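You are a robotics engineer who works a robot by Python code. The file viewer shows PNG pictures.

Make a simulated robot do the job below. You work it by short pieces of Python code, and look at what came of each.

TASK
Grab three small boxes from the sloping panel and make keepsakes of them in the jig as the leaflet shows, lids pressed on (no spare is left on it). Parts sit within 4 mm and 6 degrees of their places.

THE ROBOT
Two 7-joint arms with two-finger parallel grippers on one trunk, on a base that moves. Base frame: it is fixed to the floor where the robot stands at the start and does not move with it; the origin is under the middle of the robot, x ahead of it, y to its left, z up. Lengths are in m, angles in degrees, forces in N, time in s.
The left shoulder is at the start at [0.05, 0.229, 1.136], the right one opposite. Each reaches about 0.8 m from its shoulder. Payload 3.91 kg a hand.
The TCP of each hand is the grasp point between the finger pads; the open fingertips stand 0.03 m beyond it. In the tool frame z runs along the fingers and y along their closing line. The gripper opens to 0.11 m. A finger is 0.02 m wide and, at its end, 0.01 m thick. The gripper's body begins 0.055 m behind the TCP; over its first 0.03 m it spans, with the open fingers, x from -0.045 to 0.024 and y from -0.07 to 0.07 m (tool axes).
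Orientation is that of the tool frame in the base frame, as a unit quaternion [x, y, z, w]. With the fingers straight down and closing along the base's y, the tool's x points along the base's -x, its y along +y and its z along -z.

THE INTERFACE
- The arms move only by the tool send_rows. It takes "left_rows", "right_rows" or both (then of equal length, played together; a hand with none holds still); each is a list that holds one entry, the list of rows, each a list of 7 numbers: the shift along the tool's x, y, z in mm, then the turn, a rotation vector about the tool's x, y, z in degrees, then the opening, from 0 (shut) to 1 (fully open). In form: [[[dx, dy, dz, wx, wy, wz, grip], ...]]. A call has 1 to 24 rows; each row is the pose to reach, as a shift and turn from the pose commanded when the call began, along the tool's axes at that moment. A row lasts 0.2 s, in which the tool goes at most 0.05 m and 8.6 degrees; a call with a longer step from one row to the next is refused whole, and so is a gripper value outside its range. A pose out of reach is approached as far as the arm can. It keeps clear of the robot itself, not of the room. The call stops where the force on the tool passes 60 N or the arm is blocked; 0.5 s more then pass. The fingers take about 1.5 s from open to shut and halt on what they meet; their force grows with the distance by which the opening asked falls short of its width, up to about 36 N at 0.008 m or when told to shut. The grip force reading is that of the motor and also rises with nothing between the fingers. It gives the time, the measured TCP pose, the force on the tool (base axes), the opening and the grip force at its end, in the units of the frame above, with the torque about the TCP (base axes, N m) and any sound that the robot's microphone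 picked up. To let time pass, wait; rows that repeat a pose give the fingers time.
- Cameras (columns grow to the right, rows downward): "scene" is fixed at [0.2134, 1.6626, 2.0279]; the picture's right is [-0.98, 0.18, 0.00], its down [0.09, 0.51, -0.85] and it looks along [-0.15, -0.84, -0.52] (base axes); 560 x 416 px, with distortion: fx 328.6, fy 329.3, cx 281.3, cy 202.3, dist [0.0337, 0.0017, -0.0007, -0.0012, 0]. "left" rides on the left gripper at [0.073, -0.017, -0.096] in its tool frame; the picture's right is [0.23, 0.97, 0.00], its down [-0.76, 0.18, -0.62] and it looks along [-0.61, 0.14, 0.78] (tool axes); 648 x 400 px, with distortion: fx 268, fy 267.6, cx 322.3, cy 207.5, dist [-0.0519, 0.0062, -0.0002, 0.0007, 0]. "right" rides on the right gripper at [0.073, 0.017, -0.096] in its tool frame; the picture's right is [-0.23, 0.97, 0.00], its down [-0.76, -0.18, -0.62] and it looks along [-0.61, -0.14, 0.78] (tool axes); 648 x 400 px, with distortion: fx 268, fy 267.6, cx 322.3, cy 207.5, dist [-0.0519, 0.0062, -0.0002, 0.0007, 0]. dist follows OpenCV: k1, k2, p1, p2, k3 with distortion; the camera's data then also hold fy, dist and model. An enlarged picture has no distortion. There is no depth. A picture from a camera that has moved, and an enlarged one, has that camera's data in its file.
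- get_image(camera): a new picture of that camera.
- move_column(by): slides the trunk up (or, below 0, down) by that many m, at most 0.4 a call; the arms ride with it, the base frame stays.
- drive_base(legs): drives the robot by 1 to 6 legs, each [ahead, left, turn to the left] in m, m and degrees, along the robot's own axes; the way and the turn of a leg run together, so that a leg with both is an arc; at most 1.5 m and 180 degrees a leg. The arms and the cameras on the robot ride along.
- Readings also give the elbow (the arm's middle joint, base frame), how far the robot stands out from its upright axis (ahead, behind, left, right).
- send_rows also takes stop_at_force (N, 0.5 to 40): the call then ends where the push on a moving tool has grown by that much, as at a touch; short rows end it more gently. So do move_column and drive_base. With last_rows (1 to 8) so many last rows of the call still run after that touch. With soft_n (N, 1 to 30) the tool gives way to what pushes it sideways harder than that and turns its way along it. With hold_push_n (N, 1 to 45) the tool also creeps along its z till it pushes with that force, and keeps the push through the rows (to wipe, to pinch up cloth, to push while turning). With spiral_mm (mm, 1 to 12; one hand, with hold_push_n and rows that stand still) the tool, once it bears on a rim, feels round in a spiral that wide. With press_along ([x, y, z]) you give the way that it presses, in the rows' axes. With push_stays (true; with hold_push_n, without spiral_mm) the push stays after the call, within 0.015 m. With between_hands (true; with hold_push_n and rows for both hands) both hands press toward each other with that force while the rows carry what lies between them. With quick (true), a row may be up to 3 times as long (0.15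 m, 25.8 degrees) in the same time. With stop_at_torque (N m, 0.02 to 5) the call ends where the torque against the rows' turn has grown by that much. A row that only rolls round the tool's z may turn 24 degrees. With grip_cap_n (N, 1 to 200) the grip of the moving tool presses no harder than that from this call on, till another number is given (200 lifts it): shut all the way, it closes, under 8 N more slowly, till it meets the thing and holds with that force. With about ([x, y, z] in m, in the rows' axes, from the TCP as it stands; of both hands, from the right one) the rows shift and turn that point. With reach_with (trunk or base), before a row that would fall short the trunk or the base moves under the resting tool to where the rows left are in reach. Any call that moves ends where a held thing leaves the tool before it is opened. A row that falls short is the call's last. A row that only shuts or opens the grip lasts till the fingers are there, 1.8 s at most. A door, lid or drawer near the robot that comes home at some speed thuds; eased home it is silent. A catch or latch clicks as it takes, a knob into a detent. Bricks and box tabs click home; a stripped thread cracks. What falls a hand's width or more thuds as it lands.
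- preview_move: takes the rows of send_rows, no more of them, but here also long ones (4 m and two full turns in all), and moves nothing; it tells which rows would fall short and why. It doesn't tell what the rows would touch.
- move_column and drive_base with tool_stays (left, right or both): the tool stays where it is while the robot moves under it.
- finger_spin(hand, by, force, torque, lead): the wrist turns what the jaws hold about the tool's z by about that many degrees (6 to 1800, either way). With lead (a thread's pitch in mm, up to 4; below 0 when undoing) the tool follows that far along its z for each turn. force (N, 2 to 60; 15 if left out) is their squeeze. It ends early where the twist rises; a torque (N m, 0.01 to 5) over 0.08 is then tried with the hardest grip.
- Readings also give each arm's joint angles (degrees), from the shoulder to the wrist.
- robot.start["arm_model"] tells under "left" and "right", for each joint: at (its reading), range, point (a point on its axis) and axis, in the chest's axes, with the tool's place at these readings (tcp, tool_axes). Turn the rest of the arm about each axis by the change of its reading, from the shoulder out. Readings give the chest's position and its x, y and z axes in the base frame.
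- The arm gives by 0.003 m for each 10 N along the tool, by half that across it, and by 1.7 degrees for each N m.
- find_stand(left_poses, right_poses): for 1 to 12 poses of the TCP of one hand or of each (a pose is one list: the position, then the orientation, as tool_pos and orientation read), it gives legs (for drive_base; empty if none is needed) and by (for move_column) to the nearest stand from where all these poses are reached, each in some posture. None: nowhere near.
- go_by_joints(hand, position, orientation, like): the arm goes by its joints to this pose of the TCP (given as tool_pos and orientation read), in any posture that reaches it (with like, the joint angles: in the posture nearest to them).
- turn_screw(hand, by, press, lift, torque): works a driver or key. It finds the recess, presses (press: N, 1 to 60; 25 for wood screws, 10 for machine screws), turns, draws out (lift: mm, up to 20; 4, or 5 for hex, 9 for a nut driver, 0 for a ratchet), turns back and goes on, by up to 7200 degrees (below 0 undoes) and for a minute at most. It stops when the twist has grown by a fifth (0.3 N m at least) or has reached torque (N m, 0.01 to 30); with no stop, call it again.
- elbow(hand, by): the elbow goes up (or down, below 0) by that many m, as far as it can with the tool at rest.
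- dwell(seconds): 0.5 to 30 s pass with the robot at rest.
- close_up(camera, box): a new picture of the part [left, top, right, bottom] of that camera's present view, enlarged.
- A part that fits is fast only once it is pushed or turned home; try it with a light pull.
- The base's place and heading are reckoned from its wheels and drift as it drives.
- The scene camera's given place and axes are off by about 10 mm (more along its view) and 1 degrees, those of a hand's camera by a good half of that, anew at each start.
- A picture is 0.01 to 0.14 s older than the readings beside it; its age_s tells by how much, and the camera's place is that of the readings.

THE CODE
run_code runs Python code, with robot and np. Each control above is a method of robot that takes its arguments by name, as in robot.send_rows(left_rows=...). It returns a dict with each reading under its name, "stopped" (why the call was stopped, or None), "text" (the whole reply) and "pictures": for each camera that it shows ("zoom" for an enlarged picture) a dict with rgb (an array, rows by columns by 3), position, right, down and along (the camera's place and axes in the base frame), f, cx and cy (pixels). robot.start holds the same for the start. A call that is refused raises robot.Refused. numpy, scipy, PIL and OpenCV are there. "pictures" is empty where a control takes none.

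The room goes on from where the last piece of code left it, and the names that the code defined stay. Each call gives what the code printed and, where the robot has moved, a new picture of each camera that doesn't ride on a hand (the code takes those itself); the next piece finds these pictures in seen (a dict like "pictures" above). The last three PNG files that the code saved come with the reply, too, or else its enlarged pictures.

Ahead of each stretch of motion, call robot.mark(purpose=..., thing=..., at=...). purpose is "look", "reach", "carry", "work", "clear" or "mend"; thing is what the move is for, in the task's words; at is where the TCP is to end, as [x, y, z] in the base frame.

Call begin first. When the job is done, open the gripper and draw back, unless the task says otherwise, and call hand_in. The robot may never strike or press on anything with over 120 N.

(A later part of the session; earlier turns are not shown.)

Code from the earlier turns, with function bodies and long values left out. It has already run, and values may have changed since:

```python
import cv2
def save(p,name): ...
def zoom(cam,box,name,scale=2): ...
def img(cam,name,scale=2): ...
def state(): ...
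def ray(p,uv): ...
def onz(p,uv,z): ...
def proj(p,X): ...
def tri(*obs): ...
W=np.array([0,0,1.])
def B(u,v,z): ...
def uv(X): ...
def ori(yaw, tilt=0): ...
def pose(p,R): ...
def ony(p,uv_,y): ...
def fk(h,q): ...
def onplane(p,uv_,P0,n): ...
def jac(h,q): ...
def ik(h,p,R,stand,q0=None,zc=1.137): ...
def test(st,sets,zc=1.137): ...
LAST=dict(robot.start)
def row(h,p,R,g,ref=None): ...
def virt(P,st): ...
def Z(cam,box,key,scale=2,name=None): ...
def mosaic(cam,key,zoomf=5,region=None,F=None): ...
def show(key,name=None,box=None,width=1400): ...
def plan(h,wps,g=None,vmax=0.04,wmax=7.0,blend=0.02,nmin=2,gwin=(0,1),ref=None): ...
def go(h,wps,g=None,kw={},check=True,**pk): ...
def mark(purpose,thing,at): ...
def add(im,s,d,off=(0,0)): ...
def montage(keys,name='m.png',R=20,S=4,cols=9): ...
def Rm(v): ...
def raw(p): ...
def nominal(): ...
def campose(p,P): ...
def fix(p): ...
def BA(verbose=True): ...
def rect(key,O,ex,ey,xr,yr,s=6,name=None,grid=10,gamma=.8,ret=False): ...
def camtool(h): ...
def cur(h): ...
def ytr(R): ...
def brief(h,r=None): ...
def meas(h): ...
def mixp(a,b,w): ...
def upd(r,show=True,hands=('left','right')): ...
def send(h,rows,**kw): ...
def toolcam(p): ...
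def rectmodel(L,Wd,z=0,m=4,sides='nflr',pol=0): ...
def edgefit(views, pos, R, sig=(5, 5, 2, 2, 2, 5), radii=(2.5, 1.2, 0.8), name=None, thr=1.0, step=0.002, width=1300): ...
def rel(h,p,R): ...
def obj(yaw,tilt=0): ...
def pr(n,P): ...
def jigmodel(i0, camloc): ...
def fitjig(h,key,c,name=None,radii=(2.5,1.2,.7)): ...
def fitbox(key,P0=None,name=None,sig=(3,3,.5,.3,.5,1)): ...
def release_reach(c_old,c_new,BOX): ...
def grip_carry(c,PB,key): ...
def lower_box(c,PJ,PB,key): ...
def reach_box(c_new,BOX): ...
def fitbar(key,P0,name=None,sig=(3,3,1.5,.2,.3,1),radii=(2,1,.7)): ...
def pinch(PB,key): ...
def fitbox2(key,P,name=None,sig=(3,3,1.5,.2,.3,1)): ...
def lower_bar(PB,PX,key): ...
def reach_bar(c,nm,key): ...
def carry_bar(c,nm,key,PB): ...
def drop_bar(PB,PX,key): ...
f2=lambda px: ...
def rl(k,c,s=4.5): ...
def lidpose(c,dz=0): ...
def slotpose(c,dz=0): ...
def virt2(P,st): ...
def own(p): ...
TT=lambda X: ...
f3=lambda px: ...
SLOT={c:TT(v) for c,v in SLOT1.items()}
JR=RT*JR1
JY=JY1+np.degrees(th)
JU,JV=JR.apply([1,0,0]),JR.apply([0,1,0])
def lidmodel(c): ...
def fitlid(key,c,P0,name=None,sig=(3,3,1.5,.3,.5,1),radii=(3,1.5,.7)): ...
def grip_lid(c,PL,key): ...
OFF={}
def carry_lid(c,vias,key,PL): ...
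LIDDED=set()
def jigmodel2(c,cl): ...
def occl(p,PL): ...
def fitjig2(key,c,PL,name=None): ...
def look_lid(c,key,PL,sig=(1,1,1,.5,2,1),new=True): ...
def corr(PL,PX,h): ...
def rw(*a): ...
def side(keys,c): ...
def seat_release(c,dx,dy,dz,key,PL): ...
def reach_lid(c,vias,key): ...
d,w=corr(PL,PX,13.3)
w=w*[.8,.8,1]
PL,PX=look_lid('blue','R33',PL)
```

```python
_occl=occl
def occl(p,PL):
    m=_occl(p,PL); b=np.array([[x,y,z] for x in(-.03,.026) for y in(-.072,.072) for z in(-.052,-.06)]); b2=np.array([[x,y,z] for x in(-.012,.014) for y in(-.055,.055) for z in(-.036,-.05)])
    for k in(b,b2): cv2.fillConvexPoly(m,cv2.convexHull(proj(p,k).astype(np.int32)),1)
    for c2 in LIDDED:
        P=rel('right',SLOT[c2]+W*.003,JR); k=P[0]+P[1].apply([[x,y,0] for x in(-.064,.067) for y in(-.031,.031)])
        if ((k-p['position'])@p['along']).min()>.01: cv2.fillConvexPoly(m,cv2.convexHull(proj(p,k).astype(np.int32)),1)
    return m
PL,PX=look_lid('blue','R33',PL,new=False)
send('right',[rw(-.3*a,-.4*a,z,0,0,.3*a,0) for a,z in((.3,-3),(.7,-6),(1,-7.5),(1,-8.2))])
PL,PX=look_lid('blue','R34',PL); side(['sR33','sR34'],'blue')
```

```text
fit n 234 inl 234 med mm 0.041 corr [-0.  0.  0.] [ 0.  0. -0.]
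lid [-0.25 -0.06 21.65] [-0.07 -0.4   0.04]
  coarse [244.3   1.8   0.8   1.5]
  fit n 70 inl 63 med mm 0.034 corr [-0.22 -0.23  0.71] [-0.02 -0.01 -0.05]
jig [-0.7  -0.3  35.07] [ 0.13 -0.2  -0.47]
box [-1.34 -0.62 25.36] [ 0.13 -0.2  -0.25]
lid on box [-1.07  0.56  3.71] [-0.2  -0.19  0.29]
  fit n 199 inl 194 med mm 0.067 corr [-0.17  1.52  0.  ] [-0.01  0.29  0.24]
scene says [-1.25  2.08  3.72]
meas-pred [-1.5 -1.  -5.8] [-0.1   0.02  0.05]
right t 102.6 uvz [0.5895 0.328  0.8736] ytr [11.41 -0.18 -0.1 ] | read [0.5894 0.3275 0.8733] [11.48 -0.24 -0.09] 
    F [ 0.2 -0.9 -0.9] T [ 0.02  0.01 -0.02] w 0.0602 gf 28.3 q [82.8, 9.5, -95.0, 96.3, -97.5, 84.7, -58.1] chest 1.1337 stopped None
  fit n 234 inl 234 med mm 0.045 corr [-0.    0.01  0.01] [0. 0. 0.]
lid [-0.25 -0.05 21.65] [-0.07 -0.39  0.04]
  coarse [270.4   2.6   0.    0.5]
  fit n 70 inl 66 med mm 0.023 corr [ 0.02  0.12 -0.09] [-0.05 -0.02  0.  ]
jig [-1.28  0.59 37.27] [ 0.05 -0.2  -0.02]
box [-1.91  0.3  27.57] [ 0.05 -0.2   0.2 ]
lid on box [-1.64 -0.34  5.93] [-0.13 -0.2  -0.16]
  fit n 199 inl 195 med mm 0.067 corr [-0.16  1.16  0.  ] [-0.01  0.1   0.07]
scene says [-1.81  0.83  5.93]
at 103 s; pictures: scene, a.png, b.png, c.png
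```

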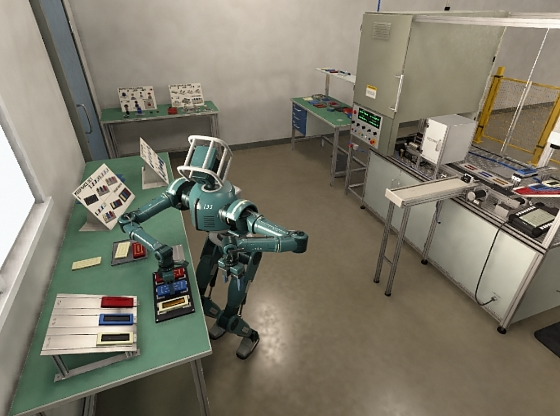

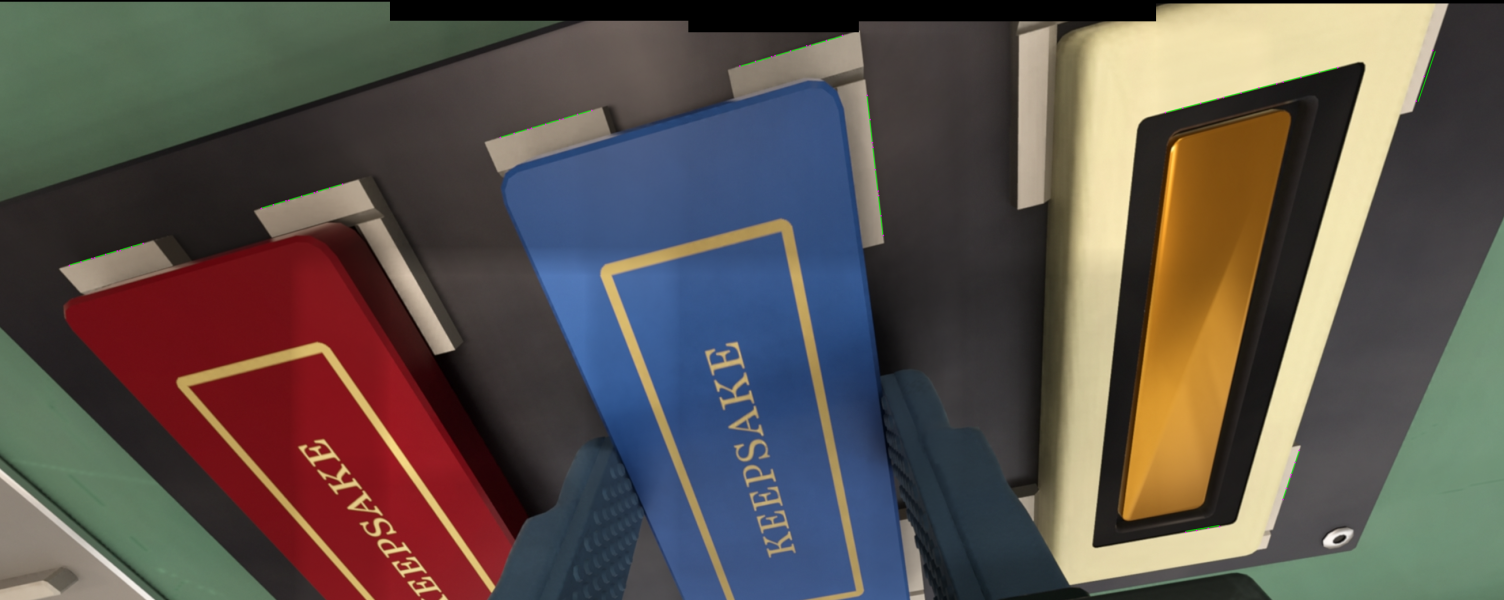

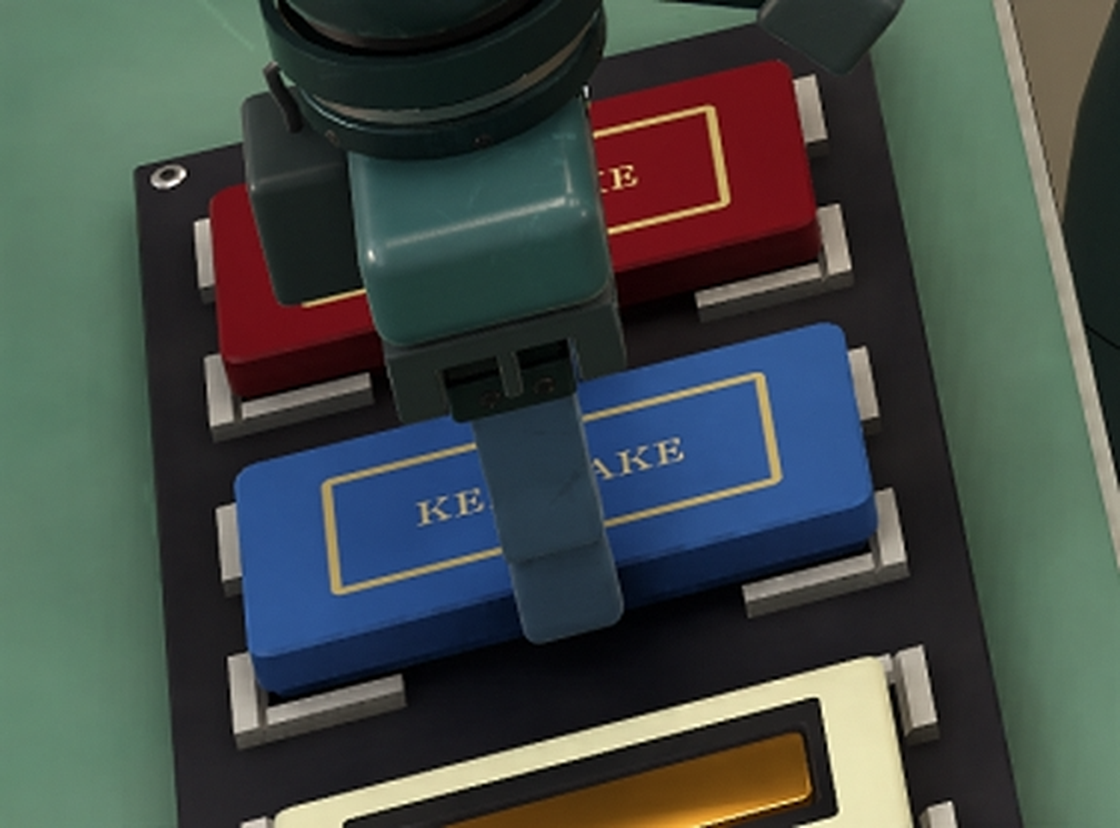

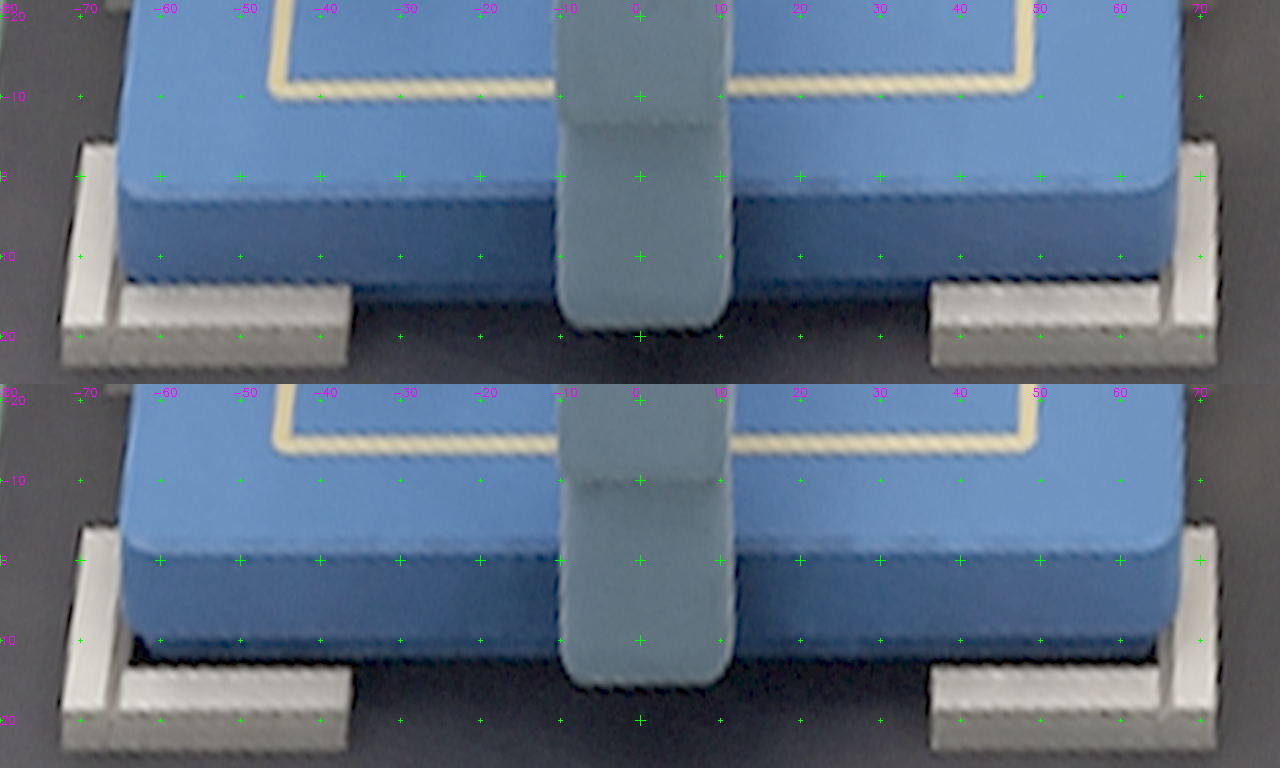

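```python
PL,PX=seat_release('blue',-1.0,.1,5.0,'R35',PL); LIDDED.add('blue')
assert (PX[1].inv().apply(PL[0]-PX[0]))[2]<.004
PL=reach_lid('yellow',[(B(.72,.2,.945),ori(JY))],'R36')
```

```text
meas-pred [1.2 0.6 2.8] [-0.06  0.03  0.  ]
right t 103.5 uvz [0.5917 0.3287 0.8714] ytr [11.35 -0.15 -0.1 ] | read [0.5913 0.3282 0.8711] [11.36 -0.13 -0.1 ] 
    F [ 0.6 -0.6  2.2] T [-0.04 -0.04 -0.01] w 0.0602 gf 28.1 q [82.6, 9.5, -95.2, 95.9, -97.8, 84.4, -58.4] chest 1.1338 stopped None
meas-pred [ 0.4  0.6 -1.2] [ 0.01 -0.05 -0.  ]
right t 104.3 uvz [0.5919 0.329  0.8708] ytr [11.35 -0.17 -0.1 ] | read [0.5923 0.3289 0.8699] [11.36 -0.24 -0.09] 
    F [ 0.3 -0.5  0.9] T [0. 0. 0.] w 0.0784 gf 0.1 q [82.5, 9.5, -95.2, 95.9, -97.9, 84.4, -58.4] chest 1.1337 stopped None
   >> left_mean force: [0.2, 0.2, 0.09]
   >> right_mean force: [0.04, -0.21, 0.97]
  fit n 234 inl 234 med mm 0.043 corr [0.   0.   0.13] [ 0.01 -0.04 -0.  ]
lid [-0.25 -0.05 20.52] [-0.07 -0.44  0.04]
  coarse [274.1   1.8   0.4   0. ]
  fit n 74 inl 71 med mm 0.037 corr [-0.01  0.04  0.19] [-0.08 -0.04 -0.  ]
jig [ 0.37 -0.09 33.65] [ 0.02 -0.21  0.03]
box [-0.27 -0.38 23.95] [ 0.02 -0.21  0.25]
lid on box [0.   0.33 3.43] [-0.08 -0.23 -0.21]
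  fit n 204 inl 193 med mm 0.067 corr [-0.17  1.09  0.  ] [-0.01  0.01  0.01]
scene says [-0.17  1.42  3.43]
meas-pred [ 0.3 -0.3 -4.3] [ 0.23 -0.25 -0.08]
right t 108.5 uvz [ 0.9977 -0.0375  0.8652] ytr [11.44 -0.25 -0.08] | read [ 0.9982 -0.0379  0.8651] [11.48 -0.24 -0.09] 
    F [ 0.3 -0.3 -0.7] T [-0.   -0.01 -0.02] w 0.0784 gf 0.0 q [80.9, 60.4, -90.7, 62.9, -90.0, 80.5, -143.1] chest 1.1336 stopped None
pred [ 0.13  0.31 33.25] [ 0.09 -0.25 -0.23]
  fit n 234 inl 234 med mm 0.076 corr [ 0.94 -2.12 -0.83] [ 0.   -0.09  0.17]
  fit n 234 inl 234 med mm 0.09 corr [ 0.02 -0.01 -0.06] [-0.01 -0.08  0.01]
lid [-0.83 -1.82 34.13] [ 0.08 -0.42 -0.05]
at 108 s; pictures: scene, a.png, b.png, c.png
```

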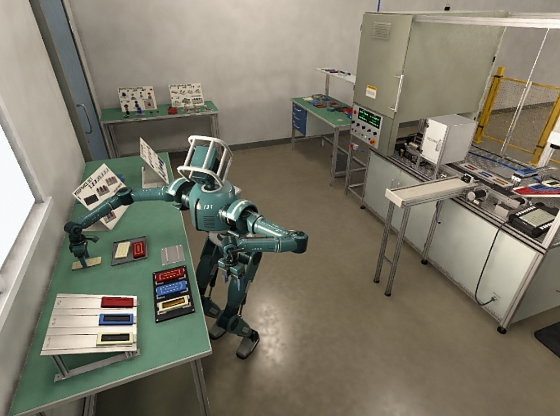

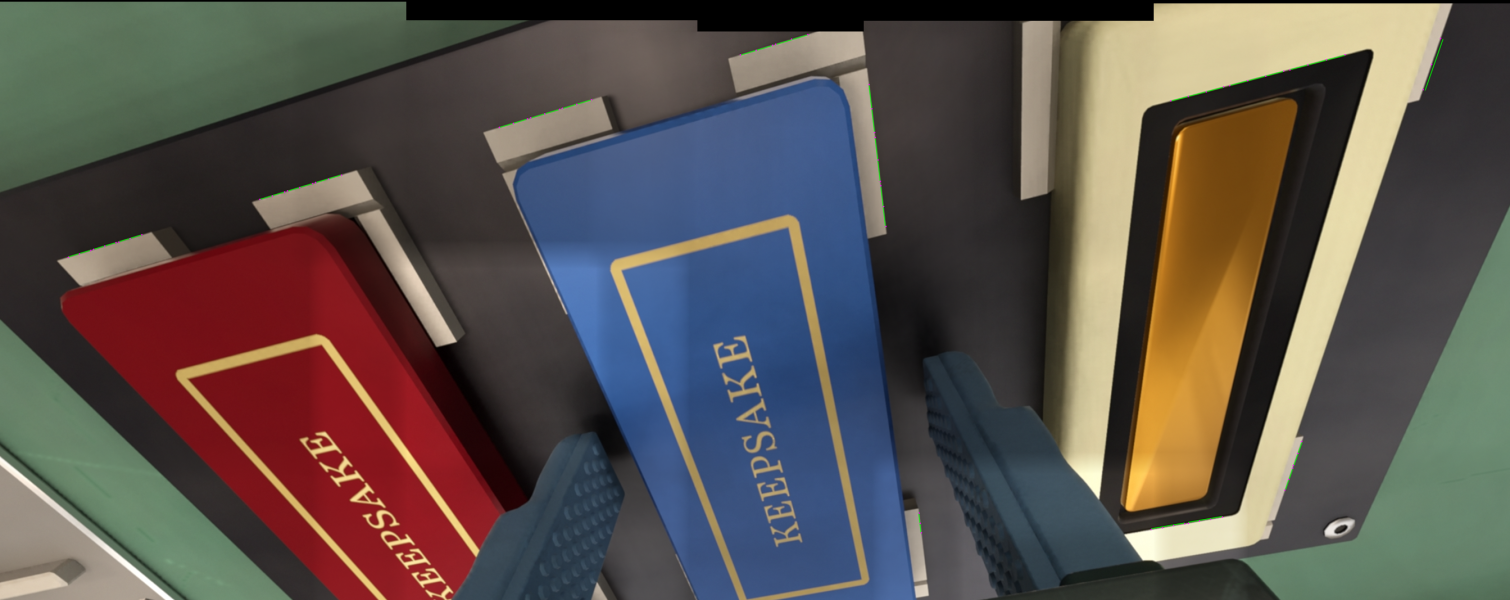

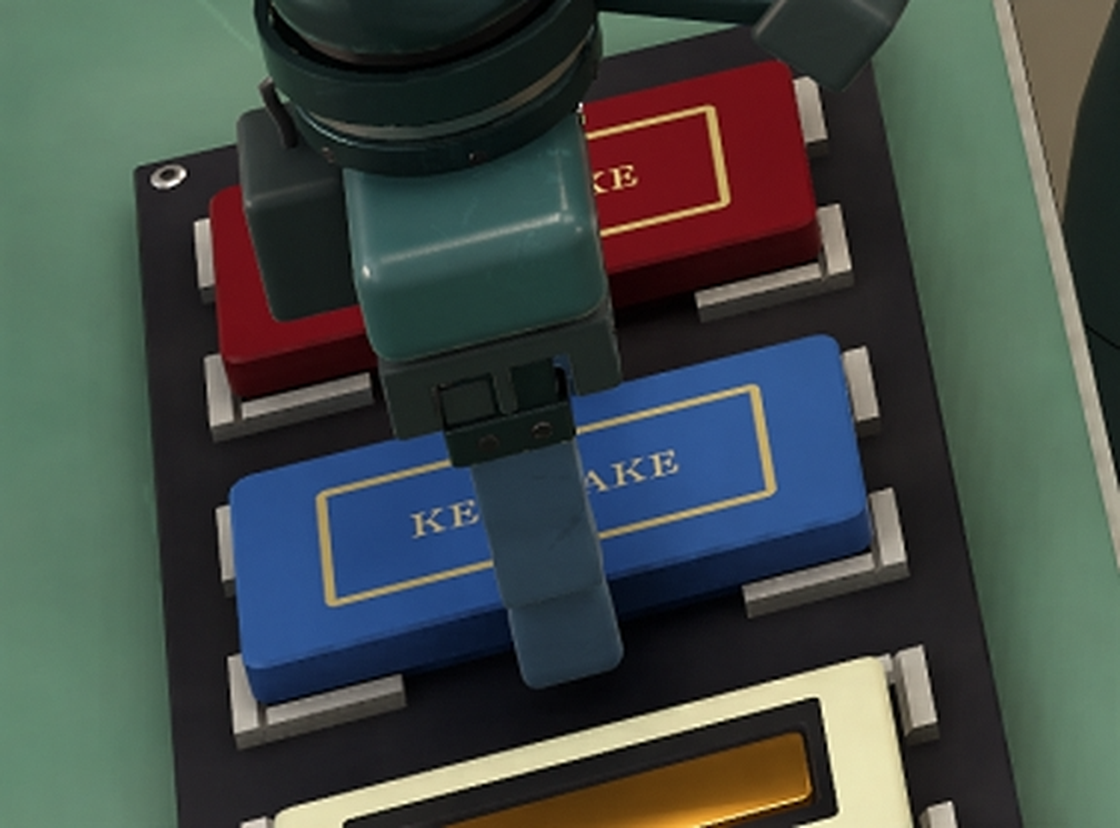

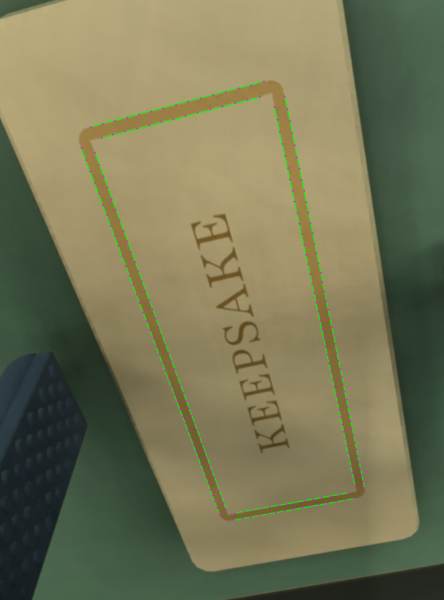

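```python
PL=grip_lid('yellow',PL,'R37')
assert .058<LAST['right_grip_width']<.063
c='yellow'; p0,R0=cur('right'); tgt=SLOT[c]+JR.apply(OFF[c][0]*[1,1,0])+JU*(PL[0][0]-.0018)+W*(PL[0][2]+.011); Rt=ori(JY,-.2)
mark('carry','yellow lid',tgt)
rows=plan('right',[(np.r_[p0[:2],.93],R0),(B(.69,.26,.94),Rt),(np.r_[tgt[:2],.935],Rt),(tgt+W*.014,Rt)],blend=.035,vmax=.042)
rows+=[row('right',tgt+W*z,Rt,0) for z in(.010,.008)]
t=robot.preview_move(right_rows=[rows])['text']; print(len(rows),t); assert 'every row' in t
send('right',rows); PL,PX=look_lid(c,'R38',PL)
```

```text
meas-pred [-0.6  0.2  2. ] [0.01 0.06 0.01]
right t 109.8 uvz [ 0.9979 -0.0391  0.8547] ytr [11.39 -0.19 -0.08] | read [ 0.9976 -0.0396  0.8551] [11.48 -0.24 -0.09] 
    F [0.3 0.1 1.3] T [0.01 0.01 0.  ] w 0.0604 gf 22.6 q [79.7, 60.0, -90.8, 61.8, -89.9, 79.2, -143.8] chest 1.1336 stopped None
  fit n 234 inl 234 med mm 0.085 corr [-0.35 -0.07 -2.09] [ 0.08 -0.36  0.03]
lid [ 0.35 -0.07 23.69] [ 0.08 -0.36  0.03]
22 every row is in reach
meas-pred [ 3.3  0.8 -0.4] [ 0.02 -0.03 -0.09]
right t 114.5 uvz [0.595  0.4267 0.8889] ytr [11.41 -0.23 -0.09] | read [0.5948 0.4269 0.889 ] [11.48 -0.24 -0.09] 
    F [ 0.6 -0.3 -0.7] T [-0.02  0.01  0.01] w 0.0602 gf 28.3 q [84.1, -7.5, -92.7, 67.4, -94.5, 86.0, -70.4] chest 1.134 stopped None
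  fit n 234 inl 234 med mm 0.071 corr [ 0.03  0.01 -0.06] [-0.06 -0.05  0.03]
lid [ 0.32 -0.06 23.75] [ 0.02 -0.4   0.05]
  coarse [166.3   0.6   0.   -0.5]
  fit n 45 inl 45 med mm 0.018 corr [-0.29  0.04  0.1 ] [-0.01 -0.    0.05]
jig [ 3.05  0.06 51.39] [ 0.08 -0.24  0.03]
box [ 2.55 -0.67 41.68] [ 0.08 -0.24  0.05]
lid on box [ 2.3   0.64 17.93] [-0.06 -0.17  0.01]
  fit n 196 inl 192 med mm 0.068 corr [ 0.05 -0.46  0.  ] [-0.01  0.07  0.02]
scene says [ 2.34  0.18 17.93]
at 115 s; pictures: scene, a.png, b.png
```

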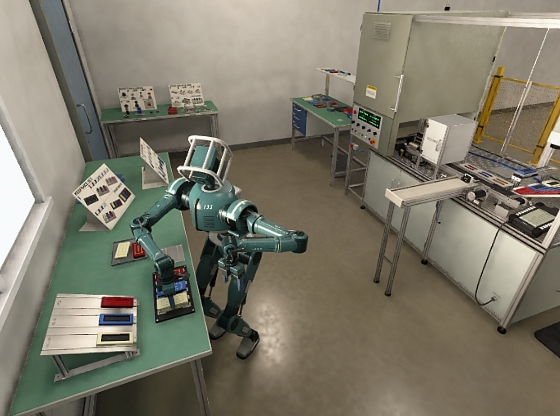

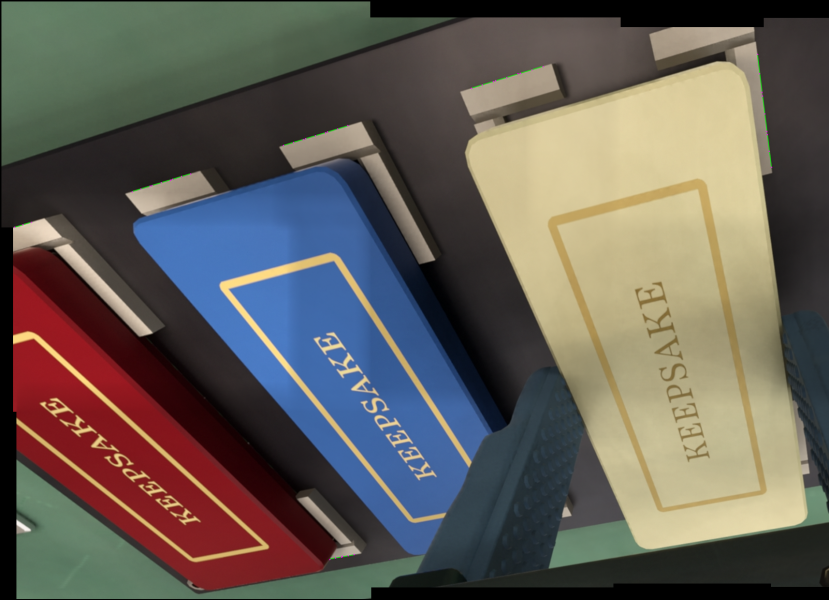

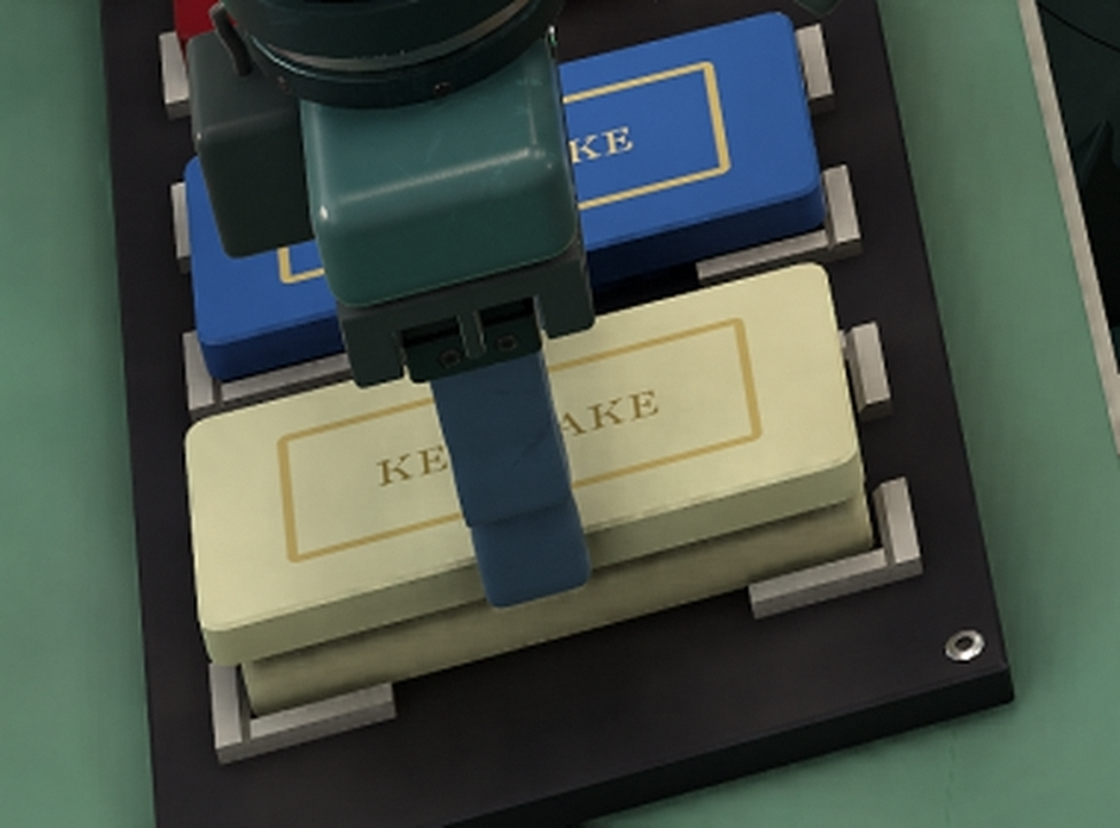

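```python
send('right',[rw(2.3*a,-.5*a,5.0*t,0,.1*a,0,0) for a,t in((.3,.22),(.6,.48),(.85,.72),(1,.9),(1,1))])
PL,PX=look_lid('yellow','R39',PL)
```

```text
meas-pred [-1.3  2.4  0.5] [0.02 0.17 0.01]
right t 115.6 uvz [0.5913 0.4286 0.8845] ytr [11.42 -0.17 -0.08] | read [0.591  0.4287 0.8841] [11.48 -0.13 -0.1 ] 
    F [-0.6 -0.3  0.2] T [ 0.    0.02 -0.01] w 0.0602 gf 28.1 q [83.6, -7.9, -93.0, 67.1, -94.8, 85.6, -70.2] chest 1.134 stopped None
  fit n 234 inl 234 med mm 0.072 corr [ 0.01 -0.   -0.03] [-0.04 -0.02  0.  ]
lid [ 0.31 -0.06 23.77] [-0.02 -0.42  0.06]
  coarse [171.6   1.4   0.8  -0.5]
  fit n 51 inl 51 med mm 0.021 corr [-0.36  0.14 -0.02] [-0.   -0.01  0.07]
jig [ 0.35 -0.91 47.05] [ 0.08 -0.17  0.04]
box [-0.16 -1.64 37.35] [ 0.08 -0.17  0.06]
lid on box [-0.43  1.6  13.58] [-0.1  -0.25 -0.  ]
  fit n 197 inl 190 med mm 0.074 corr [-0.01 -0.36  0.  ] [-0.01  0.02  0.03]
scene says [-0.44  1.24 13.58]
at 116 s; pictures: scene, a.png, b.png
```

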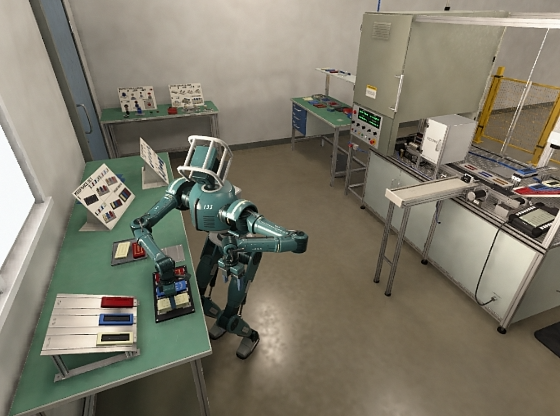

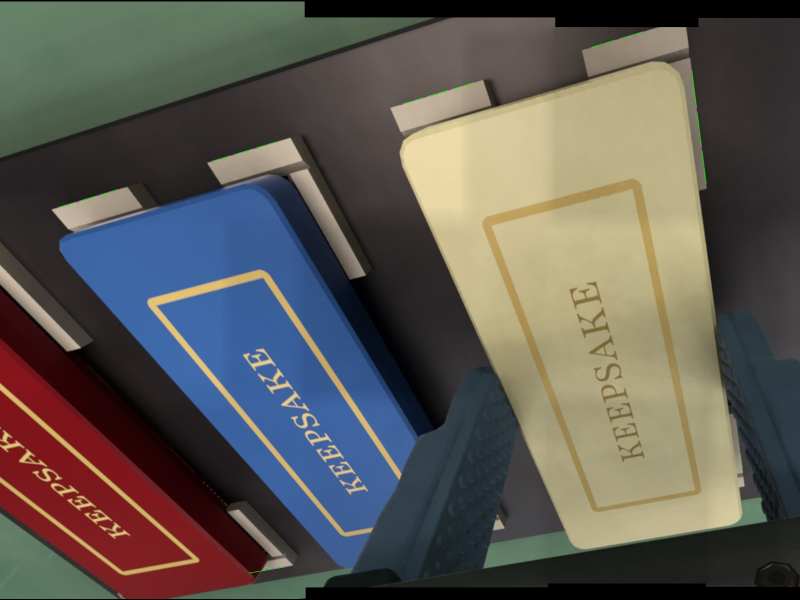

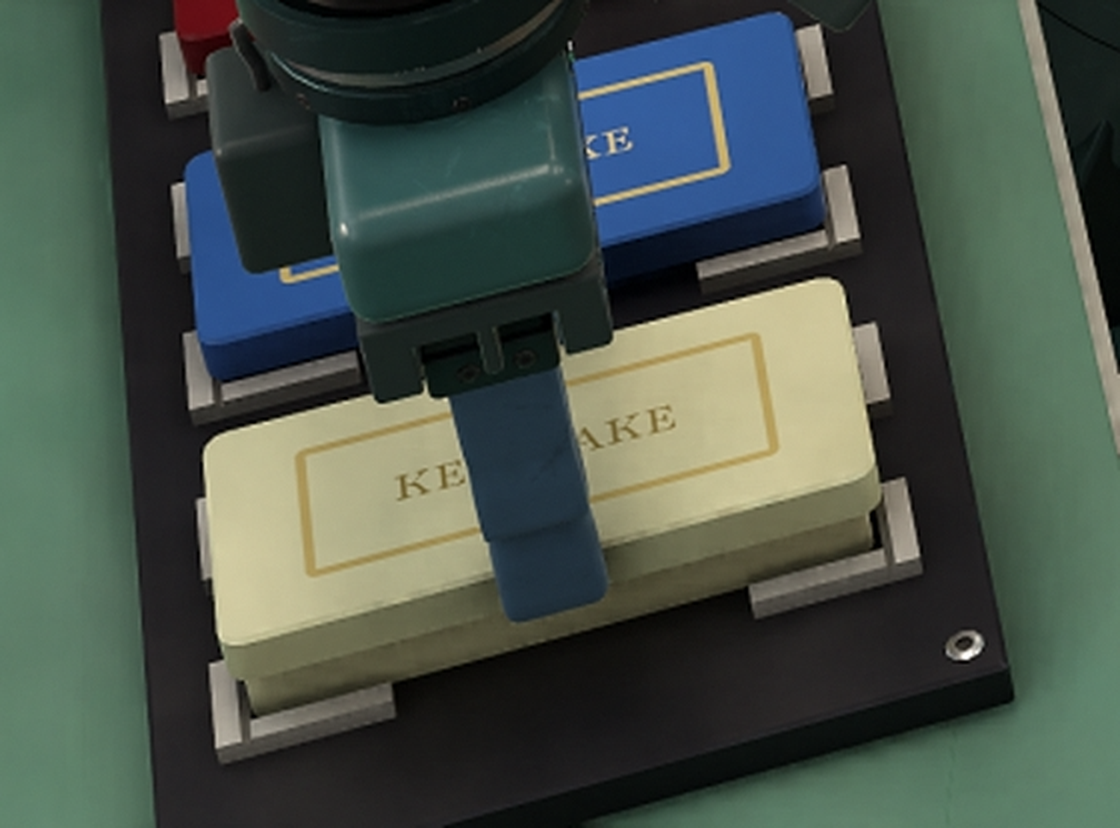

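```python
send('right',[rw(-.2*a,-1.3*a,3.2*t,0,0,0,0) for a,t in((.4,.2),(.8,.45),(1,.75),(1,1))])
PL,PX=look_lid('yellow','R40',PL)
lo=PX[1].inv().apply(PL[0]-PX[0])*1000
assert abs(LAST['right_force'][2])<2 and np.abs(lo[:2]).max()<1.2
mark('work','yellow lid',SLOT['yellow']+W*.026); D=lo[2]-3.2+6
send('right',[rw(lo[0]*.5,-lo[1]*.3,D*t,0,0,0,0) for t in(.08,.19,.31,.44,.58,.72,.86,.96,1)],stop_at_force=30)
PL,PX=look_lid('yellow','R41',PL)
```

```text
meas-pred [ 0.2 -1.2  0.4] [0.02 0.09 0.01]
right t 116.6 uvz [0.5916 0.4267 0.8815] ytr [11.43 -0.12 -0.08] | read [0.5913 0.425  0.8817] [11.48 -0.13 -0.1 ] 
    F [-0.  -0.6  0.1] T [ 0.03 -0.01 -0.02] w 0.0602 gf 28.9 q [83.4, -7.6, -93.2, 67.7, -95.0, 85.4, -69.9] chest 1.134 stopped None
  fit n 234 inl 234 med mm 0.071 corr [-0.  0.  0.] [-0.04 -0.01  0.  ]
lid [ 0.32 -0.06 23.77] [-0.06 -0.43  0.06]
  coarse [162.5   1.4   1.2   3. ]
  fit n 42 inl 42 med mm 0.02 corr [-0.15 -0.1  -0.  ] [-0.   -0.    0.07]
jig [ 0.46  1.16 47.54] [ 0.08 -0.12  0.03]
box [-0.07  0.43 37.84] [ 0.08 -0.12  0.05]
lid on box [-0.35 -0.47 14.07] [-0.14 -0.31  0.01]
  fit n 195 inl 190 med mm 0.067 corr [-0.2   3.04 -0.  ] [ 0.    0.07 -0.02]
scene says [-0.55  2.57 14.07]
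meas-pred [-0.5 -0.5  8.3] [-0.06  0.04  0.3 ]
right t 118.7 uvz [0.5912 0.4262 0.8729] ytr [11.37 -0.08  0.23] | read [0.591 0.427 0.873] [11.48 -0.09  0.24] 
    F [ 1.1 -0.5 17.5] T [-0.02 -0.03  0.03] w 0.0603 gf 28.8 q [82.5, -7.8, -93.8, 67.2, -95.7, 84.3, -70.1] chest 1.1336 stopped None
   >> heard: snap
  fit n 234 inl 234 med mm 0.07 corr [-0.01  0.02  0.15] [-0.09  0.06 -0.01]
lid [ 0.33 -0.03 23.62] [-0.15 -0.37  0.05]
  coarse [154.8   1.4   0.    1. ]
  fit n 42 inl 42 med mm 0.018 corr [-0.09  0.02  0.  ] [ 0.   -0.    0.03]
jig [ 0.07  0.3  36.98] [-0.23 -0.08  0.04]
box [-0.46 -0.37 27.27] [-0.23 -0.08  0.06]
lid on box [-0.79  0.33  3.66] [ 0.08 -0.29 -0.02]
  fit n 194 inl 190 med mm 0.094 corr [-0.08  1.03 -0.  ] [ 0.    0.03 -0.01]
scene says [-0.87  1.36  3.66]
at 119 s; pictures: scene, a.png, b.png
```

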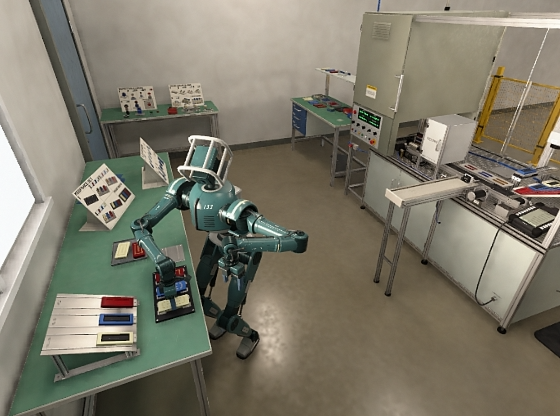

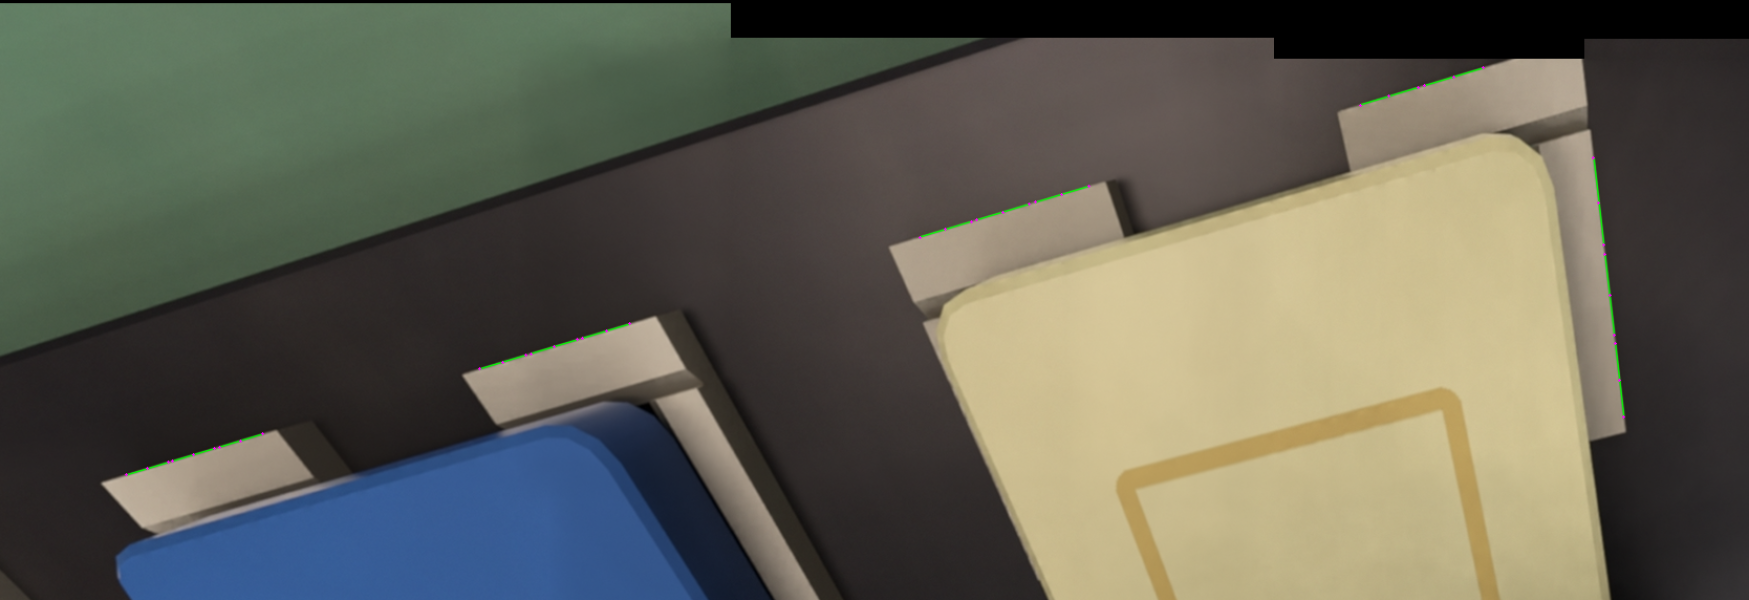

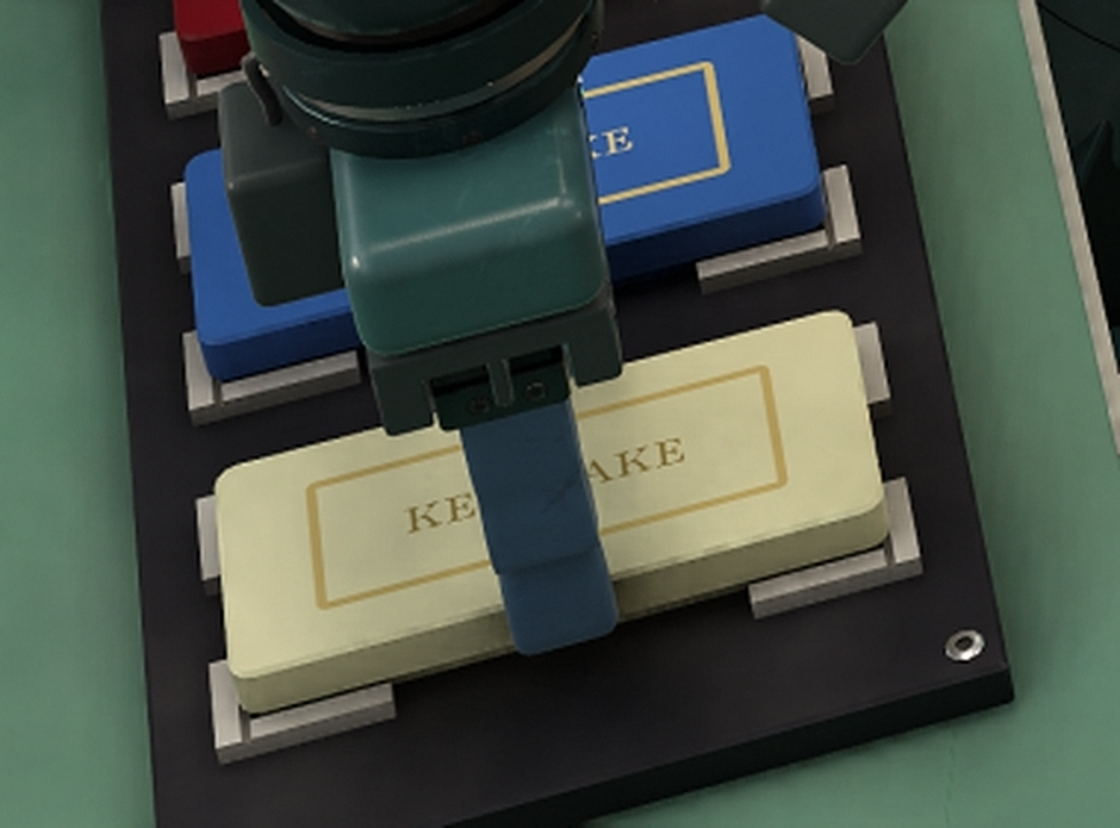

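```python
send('right',[rw(0,0,z,0,0,0,0) for z in(-4,-8,-10.2,-11)])
PL,PX=look_lid('yellow','R42',PL); side(['sR41','sR42'],'yellow')
```

```text
meas-pred [ 0.9  0.2 -9.2] [ 0.03 -0.06 -0.12]
right t 119.6 uvz [0.5921 0.4263 0.8747] ytr [11.4  -0.14  0.11] | read [0.5922 0.426  0.8748] [11.48 -0.22  0.14] 
    F [-0.1  2.8 -1.6] T [ 0.14 -0.02 -0.02] w 0.0602 gf 28.4 q [82.8, -7.4, -93.7, 67.8, -95.5, 84.5, -69.8] chest 1.1331 stopped None
  fit n 234 inl 234 med mm 0.072 corr [0.01 0.01 0.19] [-0.1   0.   -0.01]
lid [ 0.32 -0.03 23.43] [-0.26 -0.37  0.04]
  coarse [151.9   1.    0.8   1. ]
  fit n 39 inl 39 med mm 0.018 corr [-0.16  0.02  0.  ] [ 0.   -0.    0.06]
jig [ 0.6   1.07 38.8 ] [-0.11 -0.14  0.04]
box [ 0.08  0.37 29.1 ] [-0.11 -0.14  0.06]
lid on box [-0.22 -0.4   5.67] [-0.15 -0.22 -0.02]
  fit n 197 inl 191 med mm 0.092 corr [-0.14  1.65 -0.  ] [-0.01  0.09  0.01]
scene says [-0.36  1.25  5.67]
at 120 s; pictures: scene, a.png, b.png, c.png
```

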